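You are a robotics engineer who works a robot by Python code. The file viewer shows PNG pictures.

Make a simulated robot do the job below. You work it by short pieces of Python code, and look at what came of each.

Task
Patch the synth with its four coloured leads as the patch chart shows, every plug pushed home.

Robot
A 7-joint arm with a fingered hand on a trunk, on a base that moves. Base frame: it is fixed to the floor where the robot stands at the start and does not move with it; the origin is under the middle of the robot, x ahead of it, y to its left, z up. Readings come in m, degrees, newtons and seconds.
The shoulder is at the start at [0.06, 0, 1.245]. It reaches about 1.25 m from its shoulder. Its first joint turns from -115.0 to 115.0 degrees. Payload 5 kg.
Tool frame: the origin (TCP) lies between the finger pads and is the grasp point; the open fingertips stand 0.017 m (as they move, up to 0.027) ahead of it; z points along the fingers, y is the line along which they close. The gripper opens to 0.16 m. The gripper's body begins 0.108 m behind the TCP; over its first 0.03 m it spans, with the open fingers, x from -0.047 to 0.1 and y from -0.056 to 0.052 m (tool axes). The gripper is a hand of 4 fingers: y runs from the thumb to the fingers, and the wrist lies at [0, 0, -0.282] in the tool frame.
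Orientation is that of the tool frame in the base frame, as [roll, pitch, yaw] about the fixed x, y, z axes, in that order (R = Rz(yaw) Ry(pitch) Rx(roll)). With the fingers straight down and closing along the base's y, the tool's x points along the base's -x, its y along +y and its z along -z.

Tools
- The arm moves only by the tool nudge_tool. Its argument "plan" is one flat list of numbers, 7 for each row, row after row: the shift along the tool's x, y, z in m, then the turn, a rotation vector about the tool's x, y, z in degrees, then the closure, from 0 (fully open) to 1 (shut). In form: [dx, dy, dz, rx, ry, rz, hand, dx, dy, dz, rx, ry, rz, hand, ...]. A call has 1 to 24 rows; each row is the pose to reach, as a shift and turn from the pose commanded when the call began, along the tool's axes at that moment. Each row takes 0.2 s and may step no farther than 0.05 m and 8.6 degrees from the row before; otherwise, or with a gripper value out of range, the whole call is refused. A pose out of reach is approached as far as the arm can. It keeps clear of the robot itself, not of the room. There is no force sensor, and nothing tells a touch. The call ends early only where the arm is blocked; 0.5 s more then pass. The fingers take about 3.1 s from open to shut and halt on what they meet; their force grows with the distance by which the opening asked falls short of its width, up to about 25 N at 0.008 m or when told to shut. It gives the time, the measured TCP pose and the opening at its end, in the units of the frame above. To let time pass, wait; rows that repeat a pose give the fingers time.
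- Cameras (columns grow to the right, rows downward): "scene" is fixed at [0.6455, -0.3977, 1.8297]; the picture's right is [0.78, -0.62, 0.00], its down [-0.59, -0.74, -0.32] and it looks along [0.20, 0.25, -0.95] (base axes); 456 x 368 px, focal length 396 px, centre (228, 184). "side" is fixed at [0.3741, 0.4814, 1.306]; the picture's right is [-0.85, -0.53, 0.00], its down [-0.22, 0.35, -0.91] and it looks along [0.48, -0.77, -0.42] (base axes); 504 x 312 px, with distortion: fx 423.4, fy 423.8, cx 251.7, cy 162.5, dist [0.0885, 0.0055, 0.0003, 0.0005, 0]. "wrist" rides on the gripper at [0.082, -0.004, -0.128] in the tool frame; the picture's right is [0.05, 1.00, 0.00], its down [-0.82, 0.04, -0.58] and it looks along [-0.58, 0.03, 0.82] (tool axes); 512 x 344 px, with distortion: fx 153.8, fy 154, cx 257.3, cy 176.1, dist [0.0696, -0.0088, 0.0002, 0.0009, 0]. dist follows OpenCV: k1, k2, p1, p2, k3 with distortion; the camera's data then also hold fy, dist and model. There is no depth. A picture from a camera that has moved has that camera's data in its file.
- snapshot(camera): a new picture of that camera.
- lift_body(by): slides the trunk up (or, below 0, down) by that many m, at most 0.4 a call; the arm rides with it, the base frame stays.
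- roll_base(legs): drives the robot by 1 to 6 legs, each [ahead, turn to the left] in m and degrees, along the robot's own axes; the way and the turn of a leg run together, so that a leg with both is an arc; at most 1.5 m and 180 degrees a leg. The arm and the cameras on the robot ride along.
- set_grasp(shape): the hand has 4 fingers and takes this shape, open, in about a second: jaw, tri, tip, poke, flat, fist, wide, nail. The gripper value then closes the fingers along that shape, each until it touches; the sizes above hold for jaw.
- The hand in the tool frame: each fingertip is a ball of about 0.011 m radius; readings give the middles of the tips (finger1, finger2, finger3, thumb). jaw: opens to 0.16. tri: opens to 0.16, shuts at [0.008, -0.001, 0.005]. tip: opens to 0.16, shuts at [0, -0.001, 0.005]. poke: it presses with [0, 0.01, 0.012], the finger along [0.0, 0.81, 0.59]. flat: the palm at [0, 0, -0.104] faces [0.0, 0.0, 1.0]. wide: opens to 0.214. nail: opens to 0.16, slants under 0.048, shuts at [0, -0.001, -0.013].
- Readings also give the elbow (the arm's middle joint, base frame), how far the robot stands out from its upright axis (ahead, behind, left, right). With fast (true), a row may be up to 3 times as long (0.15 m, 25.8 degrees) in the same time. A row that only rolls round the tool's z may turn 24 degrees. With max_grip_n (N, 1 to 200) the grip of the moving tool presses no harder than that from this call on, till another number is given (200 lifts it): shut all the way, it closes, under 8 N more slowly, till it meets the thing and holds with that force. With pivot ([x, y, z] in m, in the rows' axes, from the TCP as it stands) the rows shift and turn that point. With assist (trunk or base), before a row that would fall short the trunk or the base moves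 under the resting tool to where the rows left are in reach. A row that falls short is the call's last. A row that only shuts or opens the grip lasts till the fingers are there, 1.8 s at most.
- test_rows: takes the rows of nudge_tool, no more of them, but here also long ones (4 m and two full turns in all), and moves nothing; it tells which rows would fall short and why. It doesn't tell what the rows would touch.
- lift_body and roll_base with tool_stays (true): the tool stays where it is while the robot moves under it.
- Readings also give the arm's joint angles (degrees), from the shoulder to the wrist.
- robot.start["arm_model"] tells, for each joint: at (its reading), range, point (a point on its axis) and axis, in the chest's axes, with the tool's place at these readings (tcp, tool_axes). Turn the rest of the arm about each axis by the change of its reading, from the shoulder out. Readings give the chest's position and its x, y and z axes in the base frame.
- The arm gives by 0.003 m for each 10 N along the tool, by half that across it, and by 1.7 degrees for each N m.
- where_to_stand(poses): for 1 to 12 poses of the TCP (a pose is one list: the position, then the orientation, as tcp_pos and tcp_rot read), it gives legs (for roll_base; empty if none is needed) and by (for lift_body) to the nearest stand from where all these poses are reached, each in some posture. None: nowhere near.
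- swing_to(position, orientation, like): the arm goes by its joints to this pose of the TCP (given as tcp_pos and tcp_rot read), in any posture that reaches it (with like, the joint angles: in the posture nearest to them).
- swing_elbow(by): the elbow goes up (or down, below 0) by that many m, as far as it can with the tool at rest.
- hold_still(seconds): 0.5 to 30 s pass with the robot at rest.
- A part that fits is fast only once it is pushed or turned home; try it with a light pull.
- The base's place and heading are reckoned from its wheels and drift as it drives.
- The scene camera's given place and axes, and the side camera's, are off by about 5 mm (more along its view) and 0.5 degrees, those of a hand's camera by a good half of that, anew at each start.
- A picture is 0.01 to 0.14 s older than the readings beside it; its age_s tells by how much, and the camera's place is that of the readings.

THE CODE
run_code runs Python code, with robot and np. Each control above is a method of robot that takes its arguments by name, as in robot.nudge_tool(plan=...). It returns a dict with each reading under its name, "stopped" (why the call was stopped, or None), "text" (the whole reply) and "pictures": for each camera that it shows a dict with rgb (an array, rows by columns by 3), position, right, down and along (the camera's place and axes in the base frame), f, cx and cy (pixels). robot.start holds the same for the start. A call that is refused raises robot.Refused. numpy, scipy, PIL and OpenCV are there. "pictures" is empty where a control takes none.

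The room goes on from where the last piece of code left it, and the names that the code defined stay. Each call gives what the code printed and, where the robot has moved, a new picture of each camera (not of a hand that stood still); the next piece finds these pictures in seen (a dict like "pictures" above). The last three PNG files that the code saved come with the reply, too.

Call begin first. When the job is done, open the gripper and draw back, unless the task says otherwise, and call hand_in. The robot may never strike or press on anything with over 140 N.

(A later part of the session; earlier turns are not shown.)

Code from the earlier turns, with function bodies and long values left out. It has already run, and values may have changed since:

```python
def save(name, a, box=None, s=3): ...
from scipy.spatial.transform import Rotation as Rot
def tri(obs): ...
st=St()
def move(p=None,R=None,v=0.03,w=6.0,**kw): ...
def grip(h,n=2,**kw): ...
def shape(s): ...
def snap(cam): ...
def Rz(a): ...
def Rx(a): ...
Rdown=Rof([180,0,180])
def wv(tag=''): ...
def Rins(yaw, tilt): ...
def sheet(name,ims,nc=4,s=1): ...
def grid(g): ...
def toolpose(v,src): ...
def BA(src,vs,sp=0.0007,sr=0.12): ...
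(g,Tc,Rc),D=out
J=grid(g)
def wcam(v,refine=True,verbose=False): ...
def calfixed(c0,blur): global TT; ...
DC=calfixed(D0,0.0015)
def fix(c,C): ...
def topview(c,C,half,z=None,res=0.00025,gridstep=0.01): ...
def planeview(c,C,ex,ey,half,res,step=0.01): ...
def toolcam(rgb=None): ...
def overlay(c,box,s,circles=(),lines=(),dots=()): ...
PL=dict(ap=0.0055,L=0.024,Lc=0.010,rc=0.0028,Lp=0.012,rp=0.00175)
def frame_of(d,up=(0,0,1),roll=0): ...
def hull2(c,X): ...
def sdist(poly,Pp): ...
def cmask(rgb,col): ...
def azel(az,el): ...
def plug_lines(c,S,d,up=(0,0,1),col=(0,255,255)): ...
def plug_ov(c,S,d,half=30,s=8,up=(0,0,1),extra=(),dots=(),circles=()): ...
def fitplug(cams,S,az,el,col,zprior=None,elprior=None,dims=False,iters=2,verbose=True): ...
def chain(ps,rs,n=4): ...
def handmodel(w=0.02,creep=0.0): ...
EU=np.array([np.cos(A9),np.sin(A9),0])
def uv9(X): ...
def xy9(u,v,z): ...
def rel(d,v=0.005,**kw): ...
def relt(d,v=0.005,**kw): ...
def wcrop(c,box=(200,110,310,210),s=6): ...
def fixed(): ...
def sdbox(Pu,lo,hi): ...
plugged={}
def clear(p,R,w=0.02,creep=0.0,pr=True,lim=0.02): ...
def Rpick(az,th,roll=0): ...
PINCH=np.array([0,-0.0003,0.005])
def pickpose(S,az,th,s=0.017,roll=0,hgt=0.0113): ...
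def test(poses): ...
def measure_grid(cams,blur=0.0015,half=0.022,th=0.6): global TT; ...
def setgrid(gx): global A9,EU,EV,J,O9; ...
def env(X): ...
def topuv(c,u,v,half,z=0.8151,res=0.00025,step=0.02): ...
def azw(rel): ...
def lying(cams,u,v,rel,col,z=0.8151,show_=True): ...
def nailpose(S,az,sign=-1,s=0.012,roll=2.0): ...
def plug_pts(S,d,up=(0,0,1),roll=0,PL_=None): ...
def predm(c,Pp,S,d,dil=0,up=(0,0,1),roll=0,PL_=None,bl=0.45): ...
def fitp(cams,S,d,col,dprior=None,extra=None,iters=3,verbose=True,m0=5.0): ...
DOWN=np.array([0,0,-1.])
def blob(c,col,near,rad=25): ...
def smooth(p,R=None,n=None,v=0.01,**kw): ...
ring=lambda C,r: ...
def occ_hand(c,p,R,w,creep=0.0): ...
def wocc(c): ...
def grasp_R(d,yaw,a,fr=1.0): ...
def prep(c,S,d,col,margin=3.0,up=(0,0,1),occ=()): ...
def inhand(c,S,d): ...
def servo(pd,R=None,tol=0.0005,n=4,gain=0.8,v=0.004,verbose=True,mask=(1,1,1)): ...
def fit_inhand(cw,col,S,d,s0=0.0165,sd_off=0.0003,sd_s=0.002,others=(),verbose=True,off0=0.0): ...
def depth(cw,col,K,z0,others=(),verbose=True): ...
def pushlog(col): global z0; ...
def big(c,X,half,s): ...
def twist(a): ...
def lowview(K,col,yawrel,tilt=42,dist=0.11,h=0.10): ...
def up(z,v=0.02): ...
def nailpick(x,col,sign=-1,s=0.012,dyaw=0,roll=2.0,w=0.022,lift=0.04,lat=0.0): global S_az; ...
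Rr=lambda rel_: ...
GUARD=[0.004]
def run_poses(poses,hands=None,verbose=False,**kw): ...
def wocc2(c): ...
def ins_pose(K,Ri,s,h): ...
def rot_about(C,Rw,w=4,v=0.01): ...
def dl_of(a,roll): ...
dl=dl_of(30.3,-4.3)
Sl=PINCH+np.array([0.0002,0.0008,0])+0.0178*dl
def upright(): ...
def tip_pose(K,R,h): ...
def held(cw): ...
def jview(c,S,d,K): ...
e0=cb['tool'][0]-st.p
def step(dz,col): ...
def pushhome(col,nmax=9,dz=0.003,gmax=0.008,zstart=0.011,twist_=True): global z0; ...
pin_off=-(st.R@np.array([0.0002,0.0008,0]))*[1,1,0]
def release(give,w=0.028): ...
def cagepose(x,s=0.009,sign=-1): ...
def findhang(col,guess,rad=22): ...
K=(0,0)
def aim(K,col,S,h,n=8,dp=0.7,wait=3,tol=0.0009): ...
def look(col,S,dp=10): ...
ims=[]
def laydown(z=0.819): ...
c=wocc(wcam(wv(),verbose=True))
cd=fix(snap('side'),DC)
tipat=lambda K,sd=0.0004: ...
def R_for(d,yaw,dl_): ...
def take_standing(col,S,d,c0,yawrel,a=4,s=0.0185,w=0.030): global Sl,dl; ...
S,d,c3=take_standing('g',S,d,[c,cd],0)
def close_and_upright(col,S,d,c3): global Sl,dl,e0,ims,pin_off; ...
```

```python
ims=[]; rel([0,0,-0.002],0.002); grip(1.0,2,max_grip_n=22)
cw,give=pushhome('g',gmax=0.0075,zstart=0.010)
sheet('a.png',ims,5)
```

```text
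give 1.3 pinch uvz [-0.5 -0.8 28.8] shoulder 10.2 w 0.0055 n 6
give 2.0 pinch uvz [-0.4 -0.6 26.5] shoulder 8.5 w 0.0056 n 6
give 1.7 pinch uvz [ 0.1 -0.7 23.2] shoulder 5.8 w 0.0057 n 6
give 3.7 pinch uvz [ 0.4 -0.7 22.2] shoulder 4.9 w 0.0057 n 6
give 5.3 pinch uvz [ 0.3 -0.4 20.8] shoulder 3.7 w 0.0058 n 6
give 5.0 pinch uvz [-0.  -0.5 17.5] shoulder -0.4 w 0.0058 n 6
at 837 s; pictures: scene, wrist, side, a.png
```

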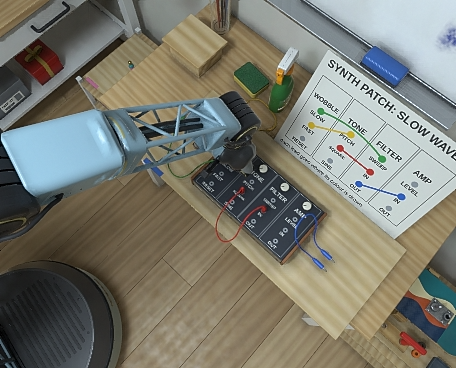

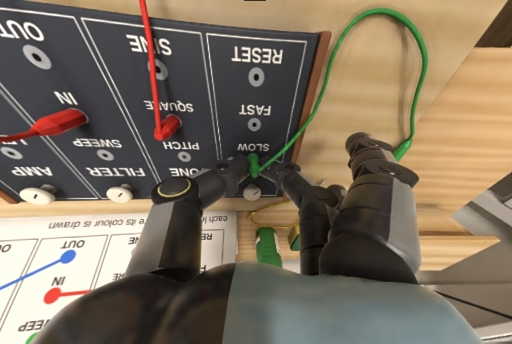

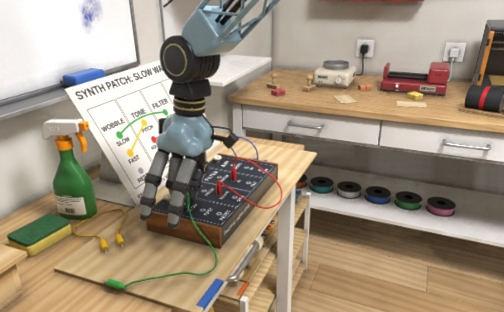

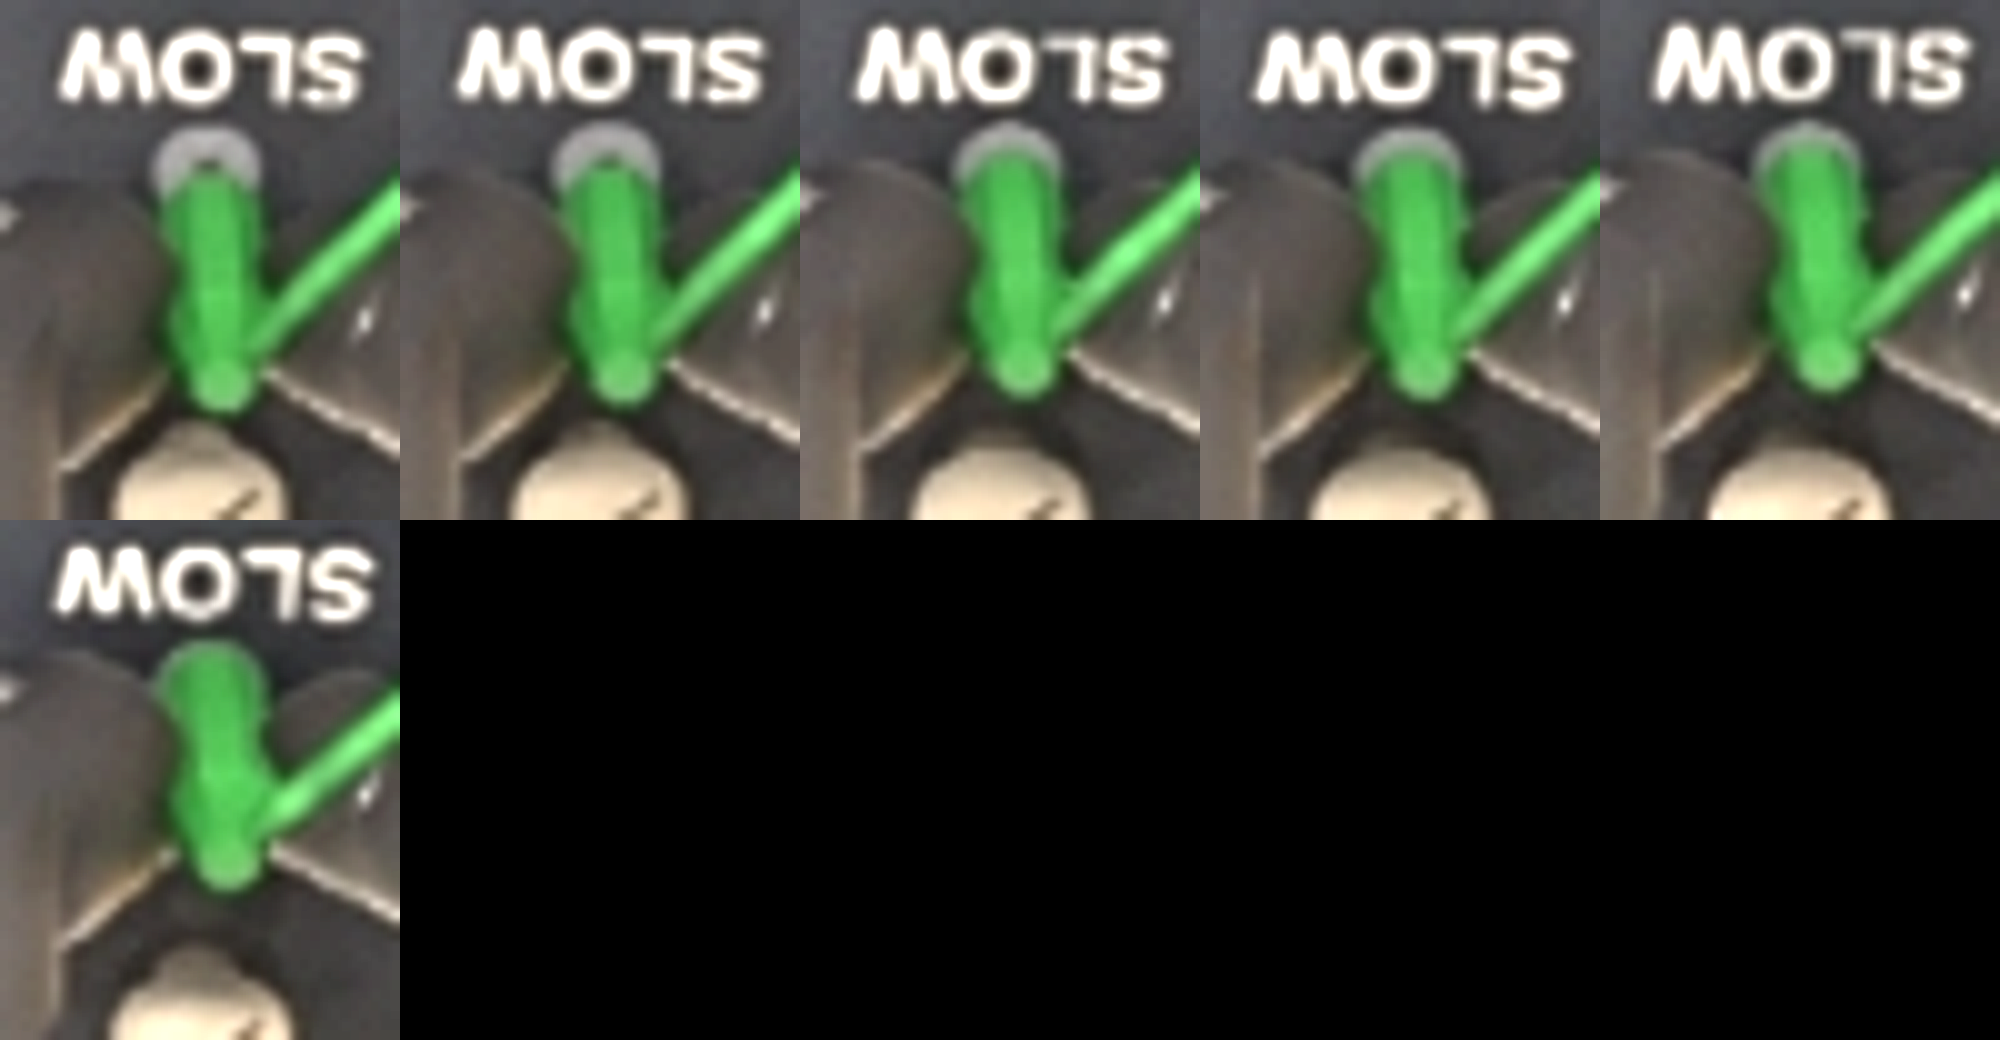

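```python
release(give); plugged[K]='g'; rel([0,0,0.07],0.008); GUARD[0]=0.004
move(xy9(0.02,0.17,0.97),Rr(0)); shape('nail'); grip(1-0.06/0.16,2); move(xy9(0.05,0.19,0.91)); st.r=robot.hold_still(seconds=0.5)
c=wcam(wv(),verbose=True); save('b.png',topuv(c,-0.01,0.15,0.12,res=0.0003),None,1)
```

```text
refine n 1 d [-0.3441 -0.3837  0.338 ] [-0.0277  0.0122 -0.0144] e [0.02]
at 852 s; pictures: scene, wrist, side, b.png
```

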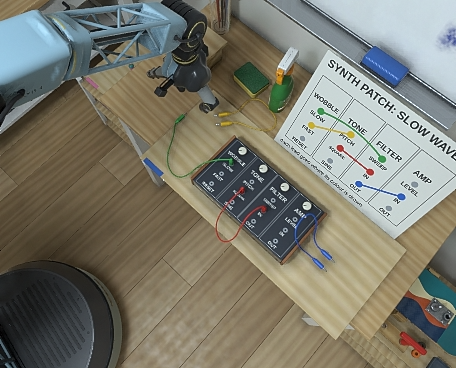

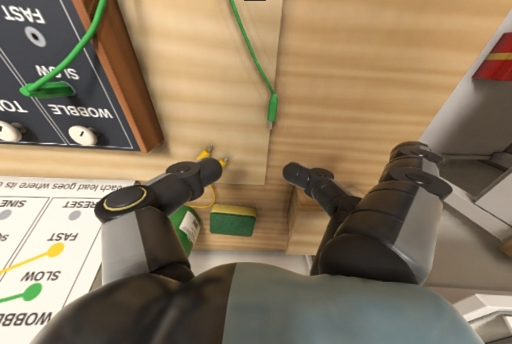

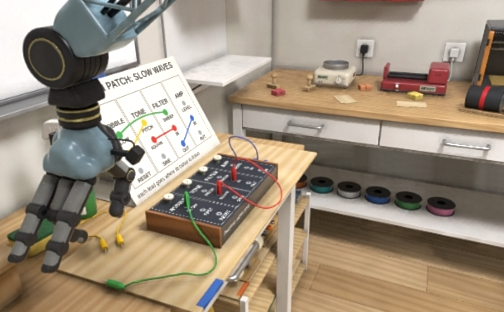

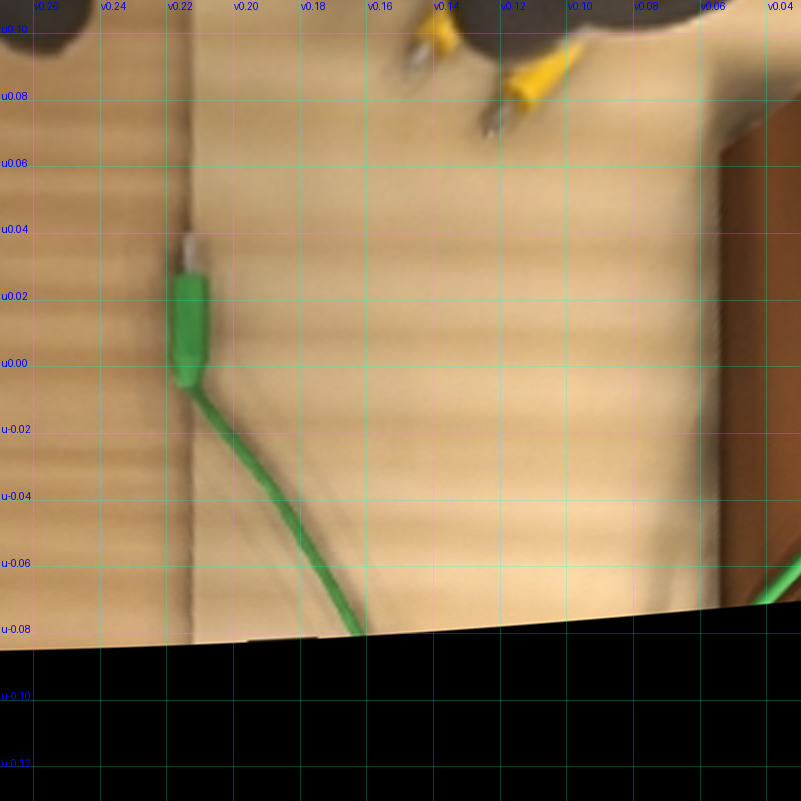

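```python
import inspect
print(st.p,uv9(st.p),st.h, st.r['joints'] if 'joints' in st.r else st.r.keys())
```

```text
[0.9136 0.0969 0.91  ] [0.05 0.19 0.91] 0.625 dict_keys(['stopped', 'text', 't', 'tcp_pos', 'tcp_rot', 'gripper_width', 'shape', 'fingertips', 'joint angles', 'elbow', 'trunk travel left (down, up)', 'robot x, y, heading', 'stands out', 'chest position', 'chest axes', 'pictures'])
at 852 s; pictures: none, as the robot has not moved
```

```python
c=wcam(wv()); cs,cd=fixed()
x=lying([c],0.027,0.213,0,'g')
S,d=fitp([c,cs,cd],x[:3],azel(x[3],0),'g'); print(uv9(S),np.degrees(np.arcsin(d[2])),np.degrees(np.arctan2(d[1],d[0]))-g[3])
sheet('a.png',[plug_ov(c,x[:3],azel(x[3],0),40,6),plug_ov(cs,x[:3],azel(x[3],0),40,6),plug_ov(cd,x[:3],azel(x[3],0),40,6)],3)
save('b.png',c['rgb'],None,2)
save('c.png',cs['rgb'],None,2)
```

```text
g S [0.8866 0.1163 0.8151] az,el,dil [ 7.9729 -0.0063 -0.4454] [] rms 0.066
   uv [0.0262 0.2131 0.8151] rel -0.5086997472987642
g S [0.8866 0.1163 0.8149] uv [0.0262 0.2131 0.8149] d [ 0.9903  0.1388 -0.0079] dil [-0.44 -0.21 -0.46] rms 0.078
[0.0262 0.2131 0.8149] -0.45477421061895623 -0.5047079664899696
at 852 s; pictures: a.png, b.png, c.png
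```

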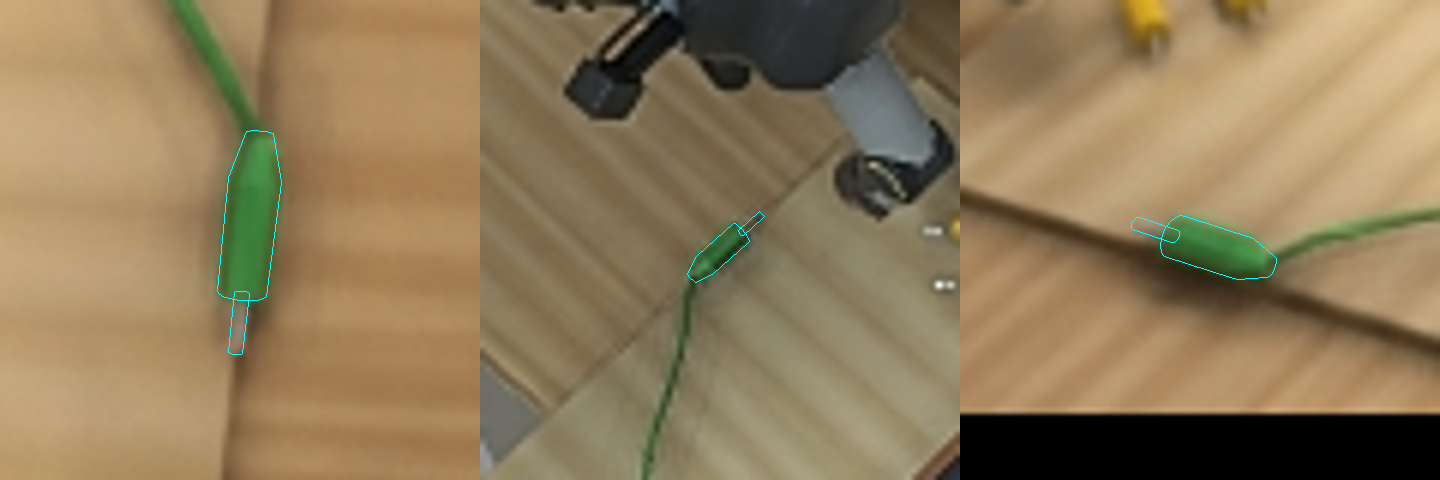

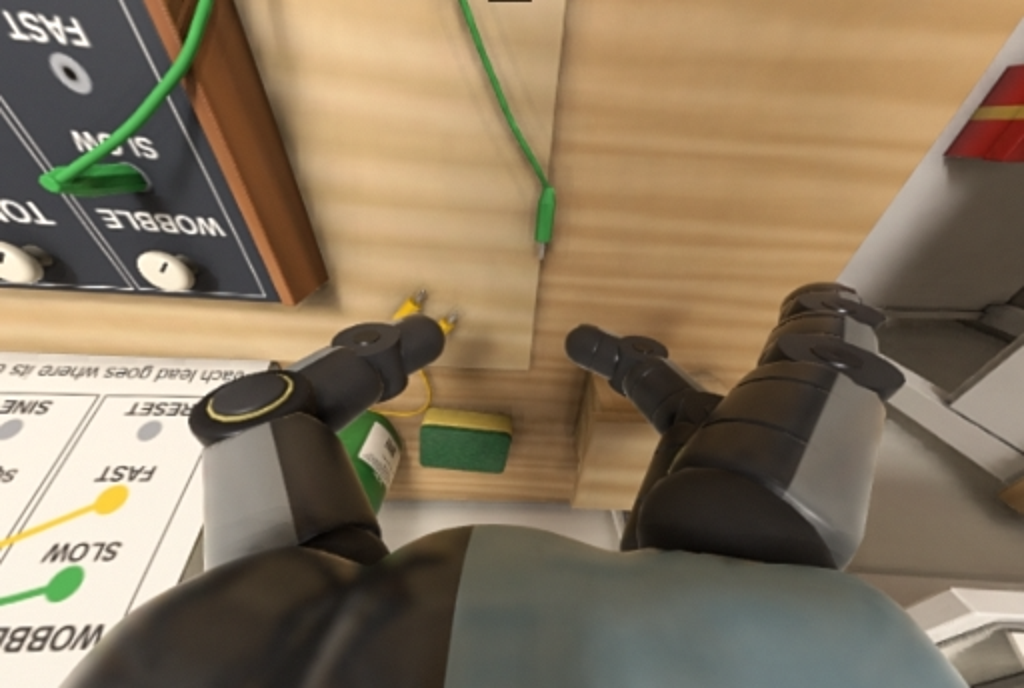

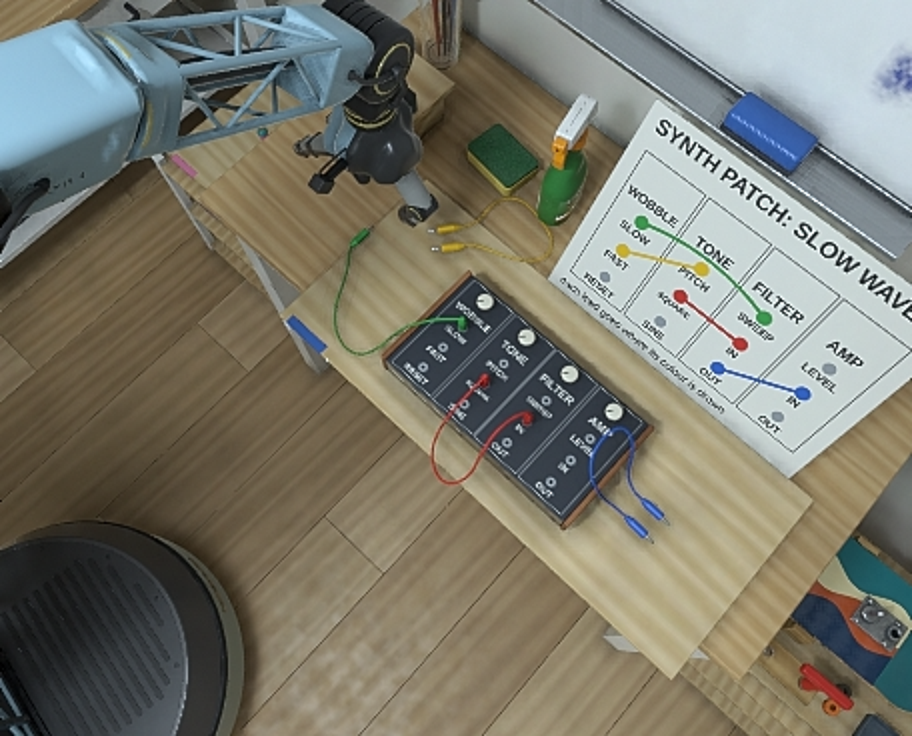

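```python
keep=dict(plugged)
def opts(K_,others,tilt,zs):
    global plugged
    plugged.clear(); plugged.update({k:'x' for k in others})
    for yaw in range(-180,180,15):
        R=Rins(g[3]+yaw,tilt); res=[]
        for zsh,cr,w in zs:
            p=J[K_]+[0,0,zsh+0.018]-R@PINCH
            o=clear(p,R,w,cr,pr=False); o.pop('thumbtip'); o.pop('fingtip'); k=min(o,key=lambda n:o[n][0]); res.append((k,)+o[k])
        print(K_,tilt,yaw,res)
    plugged.clear(); plugged.update(keep)
opts((2,0),[(1,1),(2,1),(0,0)],30,[(0.012,0.6,0.009),(0.0,1.0,0.009),(0.0,0,0.028)])
opts((0,1),[(1,1),(2,1),(0,0),(2,0),(1,0)],30,[(0.012,0.6,0.009),(0.0,1.0,0.009),(0.0,0,0.028)])
opts((1,0),[(1,1),(2,1),(0,0),(2,0)],2,[(0.012,0.6,0.009),(0.0,1.0,0.009),(0.0,0,0.028)])
```

```text
(2, 0) 30 -180 [('idle1', 10.7, 'synth'), ('idle1', -6.4, 'synth'), ('idle1', 7.2, 'synth')]
(2, 0) 30 -165 [('idle1', 4.9, 'knob'), ('idle1', -9.3, 'knob'), ('idle1', 7.3, 'synth')]
(2, 0) 30 -150 [('idle1', 15.6, 'synth'), ('idle1', -4.3, 'synth'), ('thumb', 14.4, 'plugs')]
(2, 0) 30 -135 [('thumb', 15.5, 'plugs'), ('fing', 5.8, 'knob'), ('thumb', 8.8, 'plugs')]
(2, 0) 30 -120 [('thumb', 8.2, 'plugs'), ('fing', 2.3, 'knob'), ('fing', 3.4, 'knob')]
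(2, 0) 30 -105 [('thumb', 1.2, 'plugs'), ('thumb', -1.8, 'plugs'), ('thumb', -0.5, 'plugs')]
(2, 0) 30 -90 [('thumb', -3.7, 'plugs'), ('thumb', -9.9, 'plugs'), ('thumb', -10.5, 'plugs')]
(2, 0) 30 -75 [('thumb', -4.3, 'plugs'), ('thumb', -12.4, 'plugs'), ('thumb', -16.3, 'plugs')]
(2, 0) 30 -60 [('thumb', -4.0, 'plugs'), ('thumb', -10.6, 'plugs'), ('thumb', -6.9, 'plugs')]
(2, 0) 30 -45 [('thumb', 0.6, 'plugs'), ('idle1', -7.2, 'knob'), ('thumb', 3.1, 'plugs')]
(2, 0) 30 -30 [('thumb', 7.5, 'plugs'), ('idle1', -6.4, 'synth'), ('idle1', 3.9, 'knob')]
(2, 0) 30 -15 [('idle1', 11.8, 'synth'), ('idle1', -6.4, 'synth'), ('idle1', 2.5, 'plugs')]
(2, 0) 30 0 [('idle1', 3.0, 'plugs'), ('idle1', -10.9, 'plugs'), ('idle1', 7.4, 'plugs')]
(2, 0) 30 15 [('idle1', 7.5, 'plugs'), ('idle1', -6.4, 'synth'), ('idle1', 9.2, 'synth')]
(2, 0) 30 30 [('fing', 10.2, 'plugs'), ('idle1', -6.4, 'synth'), ('idle1', 9.2, 'synth')]
(2, 0) 30 45 [('fing', 2.4, 'plugs'), ('idle1', -6.4, 'synth'), ('fing', 6.2, 'plugs')]
(2, 0) 30 60 [('fing', -4.6, 'plugs'), ('fing', -9.2, 'plugs'), ('fing', -4.7, 'plugs')]
(2, 0) 30 75 [('fing', -6.2, 'plugs'), ('fing', -11.9, 'plugs'), ('fing', -13.1, 'plugs')]
(2, 0) 30 90 [('fing', -6.2, 'plugs'), ('fing', -11.0, 'plugs'), ('fing', -11.0, 'plugs')]
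(2, 0) 30 105 [('fing', -1.1, 'plugs'), ('idle1', -6.4, 'synth'), ('fing', -0.5, 'plugs')]
(2, 0) 30 120 [('fing', 6.6, 'plugs'), ('idle1', -6.4, 'synth'), ('thumb', 4.4, 'knob')]
(2, 0) 30 135 [('idle1', 11.8, 'synth'), ('idle1', -6.4, 'synth'), ('idle1', 7.2, 'synth')]
(2, 0) 30 150 [('idle1', 10.5, 'synth'), ('idle1', -6.4, 'synth'), ('idle1', 7.3, 'synth')]
(2, 0) 30 165 [('idle1', 9.9, 'synth'), ('idle1', -6.4, 'synth'), ('idle1', 8.2, 'synth')]
(0, 1) 30 -180 [('idle1', 3.0, 'plugs'), ('idle1', -10.9, 'plugs'), ('idle1', 7.4, 'plugs')]
(0, 1) 30 -165 [('idle1', 7.5, 'plugs'), ('idle1', -6.4, 'synth'), ('idle1', 9.2, 'synth')]
(0, 1) 30 -150 [('idle1', -3.9, 'knob'), ('idle1', -11.6, 'knob'), ('idle1', -2.0, 'knob')]
(0, 1) 30 -135 [('fing', 2.4, 'plugs'), ('idle1', -6.4, 'synth'), ('fing', 6.2, 'plugs')]
(0, 1) 30 -120 [('fing', -4.6, 'plugs'), ('fing', -9.2, 'plugs'), ('fing', -4.7, 'plugs')]
(0, 1) 30 -105 [('fing', -6.2, 'plugs'), ('fing', -11.9, 'plugs'), ('fing', -13.1, 'plugs')]
(0, 1) 30 -90 [('fing', -6.2, 'plugs'), ('fing', -11.0, 'plugs'), ('fing', -11.0, 'plugs')]
(0, 1) 30 -75 [('fing', -1.1, 'plugs'), ('idle1', -8.1, 'synth'), ('fing', -0.5, 'plugs')]
(0, 1) 30 -60 [('fing', 6.6, 'plugs'), ('fing', 5.8, 'plugs'), ('fing', 8.8, 'plugs')]
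(0, 1) 30 -45 [('fing', 14.4, 'plugs'), ('fing', 13.9, 'plugs'), ('fing', 16.2, 'synth')]
(0, 1) 30 -30 [('fing', 21.9, 'plugs'), ('fing', 17.0, 'synth'), ('fing', 15.8, 'synth')]
(0, 1) 30 -15 [('fing', 28.3, 'synth'), ('fing', 16.5, 'synth'), ('fing', 15.8, 'synth')]
(0, 1) 30 0 [('thumb', 22.0, 'plugs'), ('thumb', 15.9, 'plugs'), ('thumb', 9.0, 'plugs')]
(0, 1) 30 15 [('thumb', 18.3, 'plugs'), ('thumb', 9.5, 'plugs'), ('thumb', 4.2, 'plugs')]
(0, 1) 30 30 [('thumb', 18.4, 'plugs'), ('idle1', 8.2, 'synth'), ('thumb', 5.5, 'plugs')]
(0, 1) 30 45 [('thumb', 15.5, 'plugs'), ('idle1', 7.9, 'synth'), ('thumb', 8.8, 'plugs')]
(0, 1) 30 60 [('thumb', 8.2, 'plugs'), ('thumb', 6.3, 'plugs'), ('thumb', 8.3, 'plugs')]
(0, 1) 30 75 [('thumb', 1.2, 'plugs'), ('thumb', -1.8, 'plugs'), ('thumb', -0.5, 'plugs')]
(0, 1) 30 90 [('thumb', -3.7, 'plugs'), ('thumb', -9.9, 'plugs'), ('thumb', -10.5, 'plugs')]
(0, 1) 30 105 [('thumb', -4.3, 'plugs'), ('thumb', -12.4, 'plugs'), ('thumb', -16.3, 'plugs')]
(0, 1) 30 120 [('thumb', -4.0, 'plugs'), ('thumb', -10.6, 'plugs'), ('thumb', -6.9, 'plugs')]
(0, 1) 30 135 [('thumb', 0.6, 'plugs'), ('idle1', -6.4, 'synth'), ('thumb', 3.1, 'plugs')]
(0, 1) 30 150 [('thumb', 7.5, 'plugs'), ('idle1', -6.4, 'synth'), ('fing', 8.0, 'plugs')]
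(0, 1) 30 165 [('idle1', 11.8, 'synth'), ('idle1', -6.4, 'synth'), ('idle1', 2.5, 'plugs')]
(1, 0) 2 -180 [('idle3', 14.5, 'plugs'), ('idle3', -1.4, 'plugs'), ('thumb', 9.0, 'plugs')]
(1, 0) 2 -165 [('idle1', 15.2, 'knob'), ('idle1', -6.6, 'knob'), ('thumb', 10.8, 'plugs')]
(1, 0) 2 -150 [('thumb', 16.0, 'plugs'), ('idle3', 6.2, 'plugs'), ('idle3', 17.6, 'knob')]
(1, 0) 2 -135 [('thumb', 9.2, 'plugs'), ('idle3', -3.2, 'knob'), ('thumb', 9.9, 'plugs')]
(1, 0) 2 -120 [('thumb', 2.8, 'plugs'), ('thumb', -1.6, 'plugs'), ('thumb', 1.4, 'plugs')]
(1, 0) 2 -105 [('thumb', -1.4, 'plugs'), ('thumb', -9.2, 'plugs'), ('thumb', -8.2, 'plugs')]
(1, 0) 2 -90 [('thumb', -1.9, 'plugs'), ('thumb', -11.2, 'plugs'), ('thumb', -14.0, 'plugs')]
(1, 0) 2 -75 [('thumb', -1.6, 'plugs'), ('thumb', -10.0, 'plugs'), ('thumb', -9.3, 'plugs')]
(1, 0) 2 -60 [('thumb', 2.0, 'plugs'), ('thumb', -2.8, 'plugs'), ('thumb', 0.3, 'plugs')]
(1, 0) 2 -45 [('thumb', 8.2, 'plugs'), ('idle1', -4.2, 'knob'), ('thumb', 8.9, 'plugs')]
(1, 0) 2 -30 [('thumb', 15.0, 'plugs'), ('idle1', 5.0, 'plugs'), ('thumb', 15.5, 'plugs')]
(1, 0) 2 -15 [('idle3', 16.9, 'knob'), ('idle3', -5.1, 'knob'), ('thumb', 11.9, 'plugs')]
(1, 0) 2 0 [('idle3', 23.4, 'knob'), ('idle3', 3.1, 'knob'), ('thumb', 9.0, 'plugs')]
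(1, 0) 2 15 [('idle3', 18.0, 'plugs'), ('idle3', 2.3, 'plugs'), ('thumb', 10.8, 'plugs')]
(1, 0) 2 30 [('fing', 15.9, 'plugs'), ('idle3', 6.2, 'plugs'), ('thumb', 19.2, 'plugs')]
(1, 0) 2 45 [('fing', 8.4, 'plugs'), ('fing', 7.1, 'plugs'), ('fing', 11.5, 'plugs')]
(1, 0) 2 60 [('fing', 1.0, 'plugs'), ('fing', -1.1, 'plugs'), ('fing', 2.8, 'plugs')]
(1, 0) 2 75 [('fing', -4.2, 'plugs'), ('fing', -9.4, 'plugs'), ('fing', -7.2, 'plugs')]
(1, 0) 2 90 [('fing', -4.5, 'plugs'), ('fing', -11.3, 'plugs'), ('fing', -14.2, 'plugs')]
(1, 0) 2 105 [('fing', -3.9, 'plugs'), ('fing', -8.5, 'plugs'), ('fing', -6.4, 'plugs')]
(1, 0) 2 120 [('fing', 1.8, 'plugs'), ('fing', -0.2, 'plugs'), ('fing', 3.5, 'plugs')]
(1, 0) 2 135 [('idle1', 7.5, 'plugs'), ('idle1', -6.4, 'plugs'), ('fing', 12.2, 'plugs')]
(1, 0) 2 150 [('idle1', 16.0, 'plugs'), ('idle1', 5.0, 'plugs'), ('fing', 17.3, 'plugs')]
(1, 0) 2 165 [('idle3', 8.6, 'plugs'), ('idle3', -3.5, 'plugs'), ('thumb', 11.9, 'plugs')]
at 852 s; pictures: none, as the robot has not moved
```

```python
print(st.r['shape'])
nailpick(x,'g',sign=-1,s=0.012,lat=-0.0012,lift=0.03)
```

```text
nail
err [ 0.3737 -0.3318 -1.153 ] n 0
down [0.6193 0.4258 0.5656]
0.0043 [[0.0303, 0.1126, -0.005], [0.0006, 0.0117, -0.012], [-0.0302, 0.1146, -0.0058], [0.0003, -0.0159, -0.0143]]
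0.0035 [[0.0308, 0.1018, 0.0022], [0.0006, 0.0117, -0.012], [-0.0295, 0.1027, 0.0017], [0.0003, -0.0159, -0.0143]]
at 863 s; pictures: scene, wrist, side, a.png
```

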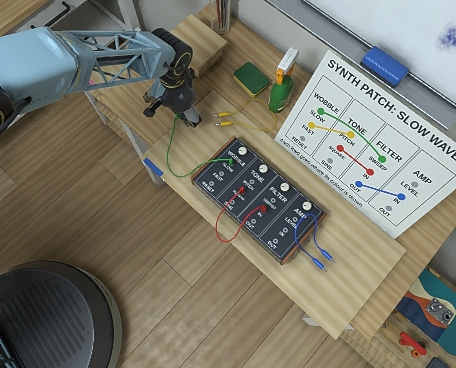

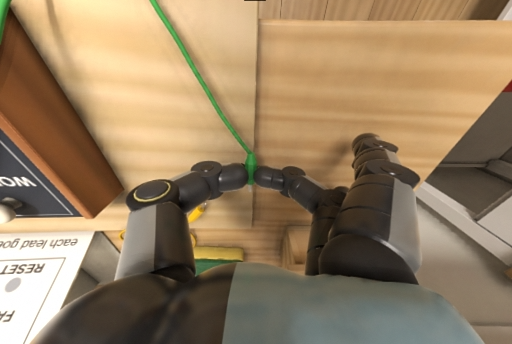

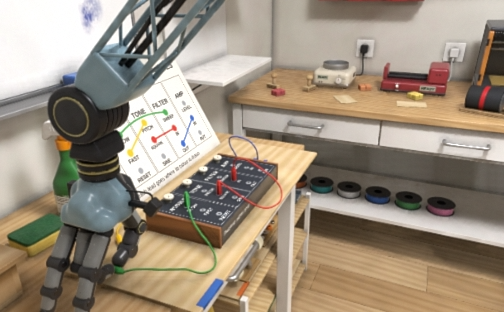

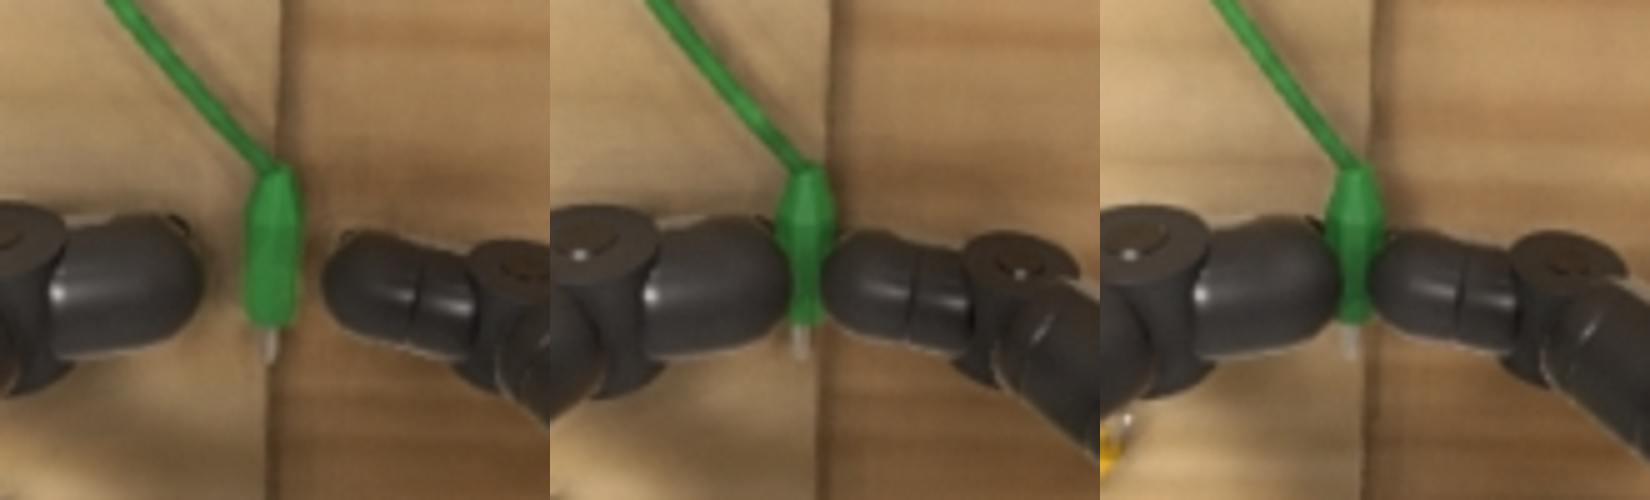

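```python
print(st.r['joint angles'], [ (j['range']) for j in (robot.start['arm_model']['joints'] if isinstance(robot.start['arm_model'],dict) else [])])
for yaw in (90,-175,-135):
    W=[(xy9(0.0,0.20,0.88),Rr(0)),(xy9(-0.13,0.16,0.89),Rr(yaw/2)),(xy9(-0.245,0.06,0.89),Rr(yaw)),(xy9(-0.245,0.06,0.73),Rr(yaw))]
    print(yaw,test(W)[:500]); 
    for z in (0.80,0.76,0.73): clear(xy9(-0.245,0.06,z),Rr(yaw),0.03,lim=0.04)
```

```text
Traceback (most recent call last):
  File "code93", line 1, in <module>
    print(st.r['joint angles'], [ (j['range']) for j in (robot.start['arm_model']['joints'] if isinstance(robot.start['arm_model'],dict) else [])])
                                                         ~~~~~~~~~~~~~~~~~~~~~~~~^^^^^^^^^^
KeyError: 'joints'
at 863 s; pictures: none, as the robot has not moved
```

```python
print(st.r['joint angles']); print(robot.start['arm_model'])
for yaw in (90,-175,-135):
    W=[(xy9(0.0,0.20,0.88),Rr(0)),(xy9(-0.13,0.16,0.89),Rr(yaw/2)),(xy9(-0.245,0.06,0.89),Rr(yaw)),(xy9(-0.245,0.06,0.73),Rr(yaw))]
    print(yaw,test(W)[:500]); 
    for z in (0.80,0.76,0.73): clear(xy9(-0.245,0.06,z),Rr(yaw),0.03,lim=0.04)
```

```text
[-0.7, 65.3, 11.8, 71.0, -12.6, 45.0, -83.3]
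{'at': [60.43, 31.05, 23.72, 109.08, -17.57, 43.43, -116.84], 'range': [[-112.0, 112.0], [-18.0, 155.0], [-147.0, 147.0], [2.0, 147.0], [-164.0, 164.0], [-115.0, 115.0], [-172.0, 172.0]], 'point': [[0.0599, 0.0001, -0.0999], [0.0599, 0.0002, 0.0001], [0.098, -0.067, 0.1284], [0.2188, -0.2446, 0.4074], [0.3301, -0.3155, 0.3287], [0.5223, -0.4128, 0.1011], [0.5223, -0.4128, 0.0311]], 'axis': [[0.0001, -0.0001, -1.0], [0.8697, 0.4935, 0.0], [0.2545, -0.4484, 0.8568], [0.6261, 0.7517, 0.2074], [0.6134, -0.3105, -0.7261], [0.4516, 0.8922, -0.0001], [0.0, -0.0001, -1.0]], 'slides': [False, False, False, False, False, False, False], 'tcp': [0.5223, -0.4129, -0.1806], 'tool_axes': [[-1.0, 0.0, 0.0], [0.0, 1.0, -0.0001], [0.0, -0.0001, -1.0]]}
90 every row is in reach
fingertips at the last pose, as now bent (base frame): [[0.546, -0.12, 0.728], [0.631, -0.077, 0.742], [0.536, -0.061, 0.729], [0.657, -0.073, 0.744]]
{'thumb': (32.5, 'board')}
{'thumb': (18.0, 'board')}
{'thumb': (25.9, 'board')}
-175 every row is in reach
fingertips at the last pose, as now bent (base frame): [[0.694, -0.167, 0.728], [0.644, -0.086, 0.742], [0.636, -0.181, 0.729], [0.638, -0.06, 0.744]]
{}
{}
{'cam': (36.1, 'synth')}
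-135 every row is in reach
fingertips at the last pose, as now bent (base frame): [[0.74, -0.111, 0.728], [0.65, -0.082, 0.742], [0.706, -0.16, 0.729], [0.629, -0.066, 0.744]]
{'idle1': (-5.8, 'board'), 'idle3': (19.6, 'board')}
{'idle1': (-5.3, 'board'), 'idle3': (30.0, 'board')}
{'idle1': (10.1, 'board')}
at 863 s; pictures: scene, wrist, side
```

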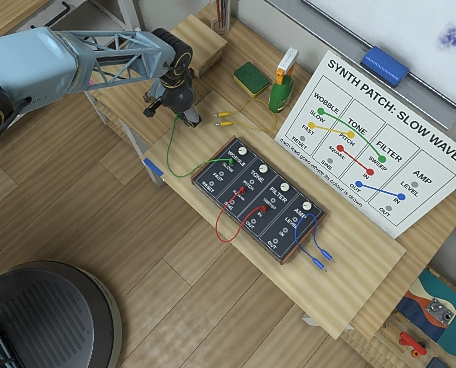

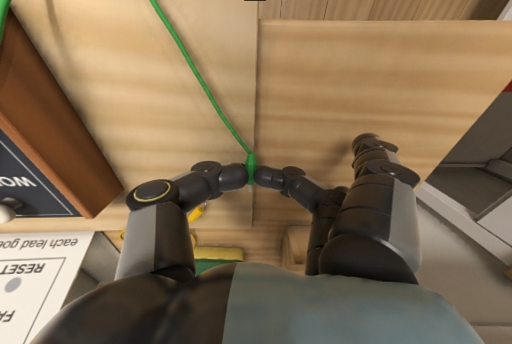

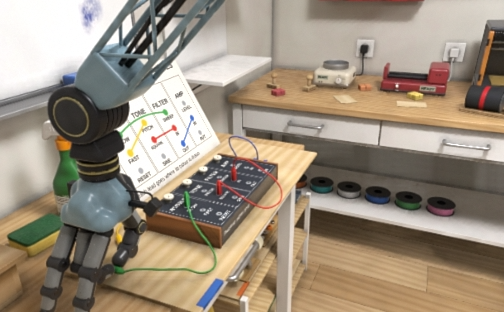

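```python
smooth(xy9(-0.01,0.20,0.885),Rr(0),v=0.012)
smooth(xy9(-0.14,0.16,0.895),Rr(45),v=0.012)
smooth(xy9(-0.247,0.06,0.885),Rr(85),v=0.012)
print(st.r['joint angles'],st.r['gripper_width'])
smooth(xy9(-0.247,0.045,0.76),Rr(85),v=0.012)
print(st.r['joint angles'],st.r['gripper_width'])
```

```text
[28.3, 46.8, 25.8, 115.0, -42.9, 27.9, -153.9] 0.0035
[22.7, 59.0, 16.7, 109.9, -50.0, 18.8, -148.7] 0.0035
at 873 s; pictures: scene, wrist, side
```

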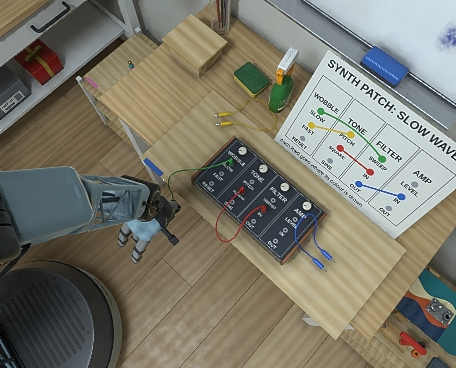

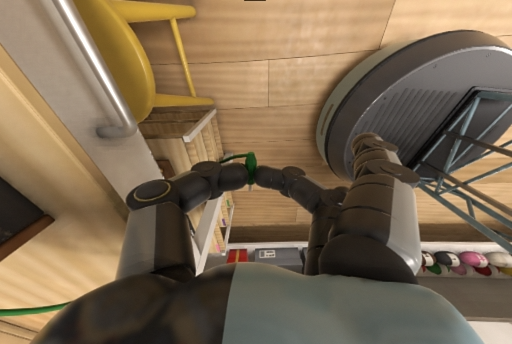

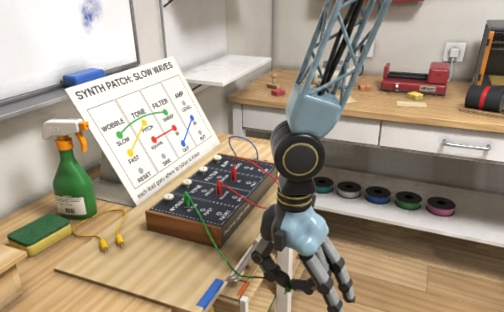

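```python
smooth(xy9(-0.243,0.02,0.728),Rr(85),v=0.008)
c0=wv(); 
grip(1-0.04/0.16,2,max_grip_n=200); st.r=robot.hold_still(seconds=1.0)
c1=wv()
rel(-0.03*EU,0.01)
st.r=robot.hold_still(seconds=2.0)
sheet('a.png',[c0['rgb'],c1['rgb']],2,1.5)
```

```text
at 880 s; pictures: scene, wrist, side, a.png
```

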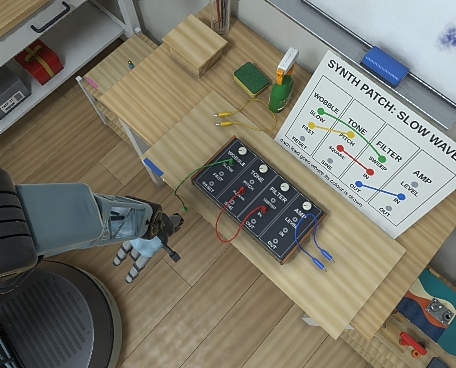

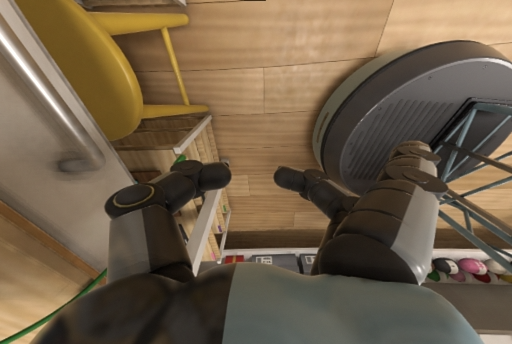

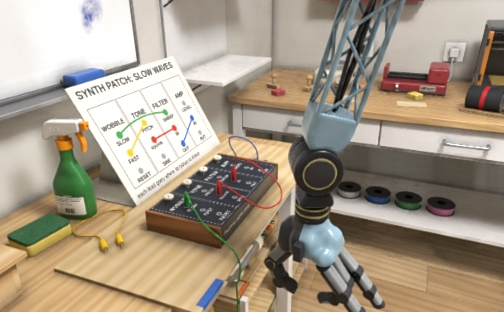

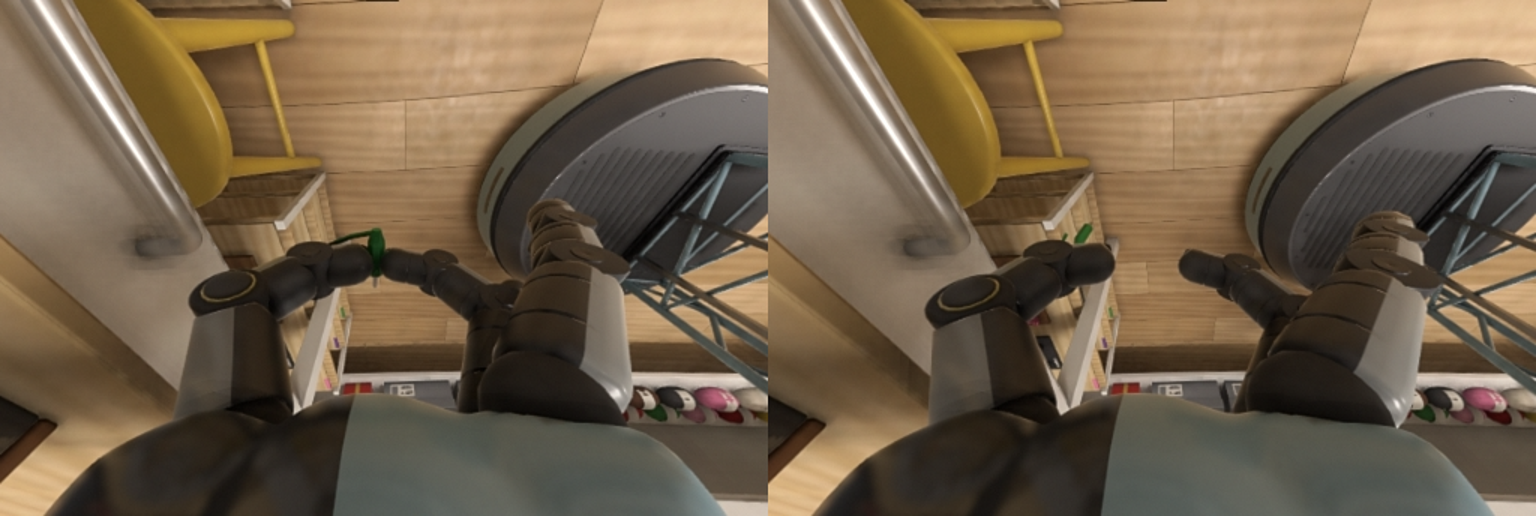

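```python
Rg=Rins(g[3]+10,30); fw=azel(g[3]+10,0)
smooth(xy9(-0.30,0.02,0.74),Rr(85),v=0.015)
print(test([(xy9(-0.30,0.02,0.72),Rr(10)),(xy9(-0.27,0.02,0.65),Rg)])[:300])
smooth(xy9(-0.30,0.02,0.72),Rr(10),v=0.015)
shape('tip'); grip(1-0.04/0.16,2,max_grip_n=200)
smooth(xy9(-0.27,0.02,0.65),Rg,v=0.015); st.r=robot.hold_still(seconds=1.0)
print(st.r['joint angles'])
cw=wocc(wcam(wv(),refine=False)); cs,cd=fixed()
save('a.png',cw['rgb'],None,2)
```

```text
every row is in reach
fingertips at the last pose, as now bent (base frame): [[0.551, -0.011, 0.648], [0.607, -0.092, 0.66], [0.602, 0.003, 0.676], [0.626, -0.152, 0.662]]
[27.5, 72.7, 6.5, 116.7, -26.5, -34.0, -110.2]
at 893 s; pictures: scene, wrist, side, a.png
```

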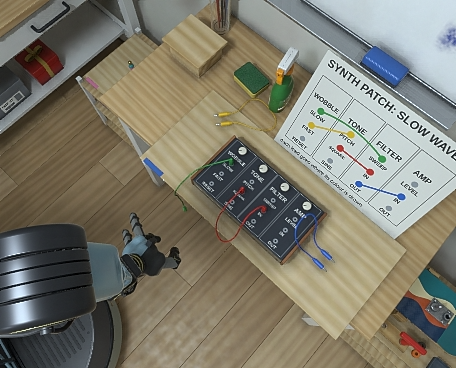

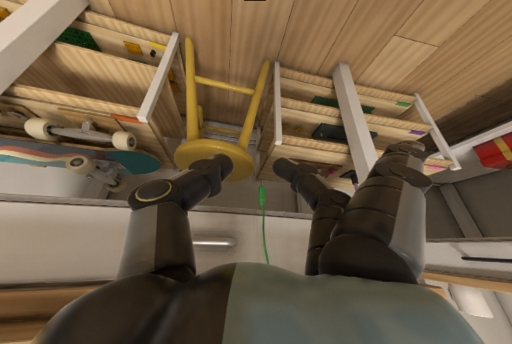

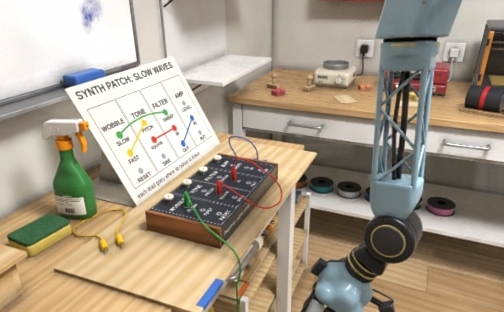

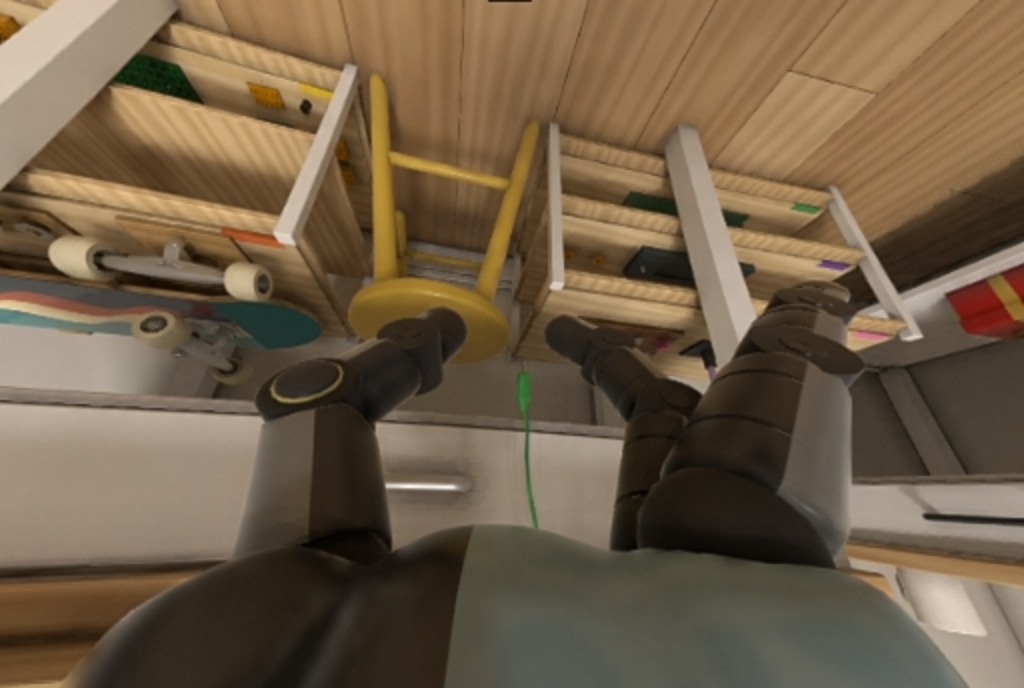

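```python
X,e=tri([(cw,np.array([261.5,196.])),(cs,np.array([185.,209.]))]); print(uv9(X),e)
S,d=fitp([cw,cs],X+0.014*DOWN,DOWN,'g',dprior=(DOWN,2))
sheet('a.png',[plug_ov(cw,S,d,25,8),plug_ov(cs,S,d,25,8)],2)
for tilt in (30,33,36):
    R_=Rins(g[3]+10,tilt); pg=S-0.018*DOWN-R_@PINCH; print(tilt,uv9(pg)); clear(pg,R_,0.04,lim=0.04)
    C=np.array([[-0.05,0,-0.108],[-0.067,0,-0.135],[-0.067,0,-0.16]])@R_.T+pg; print(uv9(C))
```

```text
[-0.1467  0.0582  0.6381] [array([-0.6, -0.2]), array([-0.3, -0.2])]
g S [ 0.74   -0.061   0.6206] uv [-0.145   0.0594  0.6206] d [ 0.0379  0.0165 -0.9991] dil [-0.31 -0.56] rms 0.1
30 [-0.1475  0.0592  0.6429]
{'thumbtip': (29.9, 'bench'), 'thumb': (34.8, 'bench'), 'body': (12.3, 'board')}
[[-0.158   0.0574  0.7614]
 [-0.1568  0.0576  0.7933]
 [-0.1691  0.0554  0.815 ]]
33 [-0.1477  0.0592  0.6428]
{'thumbtip': (30.0, 'bench'), 'thumb': (35.6, 'bench'), 'body': (19.1, 'board')}
[[-0.1644  0.0562  0.7606]
 [-0.1648  0.0562  0.7925]
 [-0.1782  0.0538  0.8134]]
36 [-0.1479  0.0591  0.6426]
{'thumbtip': (30.0, 'bench'), 'thumb': (36.3, 'bench'), 'body': (26.5, 'board')}
[[-0.1706  0.0551  0.7594]
 [-0.1727  0.0548  0.7912]
 [-0.1872  0.0522  0.8114]]
at 893 s; pictures: a.png
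```

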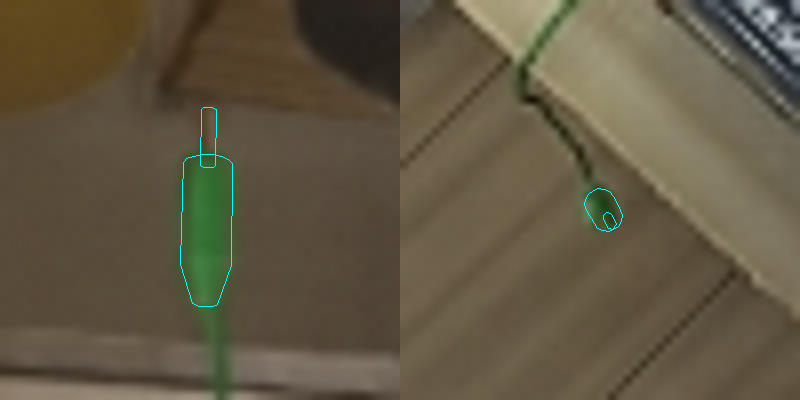

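```python
Rg=Rins(g[3]+10,34); pg=S-0.018*d-Rg@PINCH
smooth(pg-0.10*fw,Rg,v=0.012); st.r=robot.hold_still(seconds=0.5)
cA=wocc(wcam(wv(),refine=False))
smooth(pg-0.035*fw,Rg,v=0.01); st.r=robot.hold_still(seconds=0.7)
cB=wocc(wcam(wv(),refine=False))
S,d=fitp([cA,cB],S,d,'g',dprior=(DOWN,2)); inhand(cB,S,d)
print('err',(cB['tool'][0]-st.p)*1000, st.r['joint angles'])
sheet('a.png',[plug_ov(cA,S,d,25,8),plug_ov(cB,S,d,25,8)],2)
```

```text
g S [ 0.7446 -0.0583  0.6184] uv [-0.14    0.0614  0.6184] d [ 0.0276  0.0102 -0.9996] dil [-0.26 -0.3 ] rms 0.057
pinch 21.7 mm from shoulder, axis offset [-33.4   1.3  21.2] a 32.4 roll -0.1
err [0.8792 0.018  0.3649] [23.6, 75.3, 9.8, 108.8, -24.1, -32.3, -108.3]
at 897 s; pictures: scene, wrist, side, a.png
```

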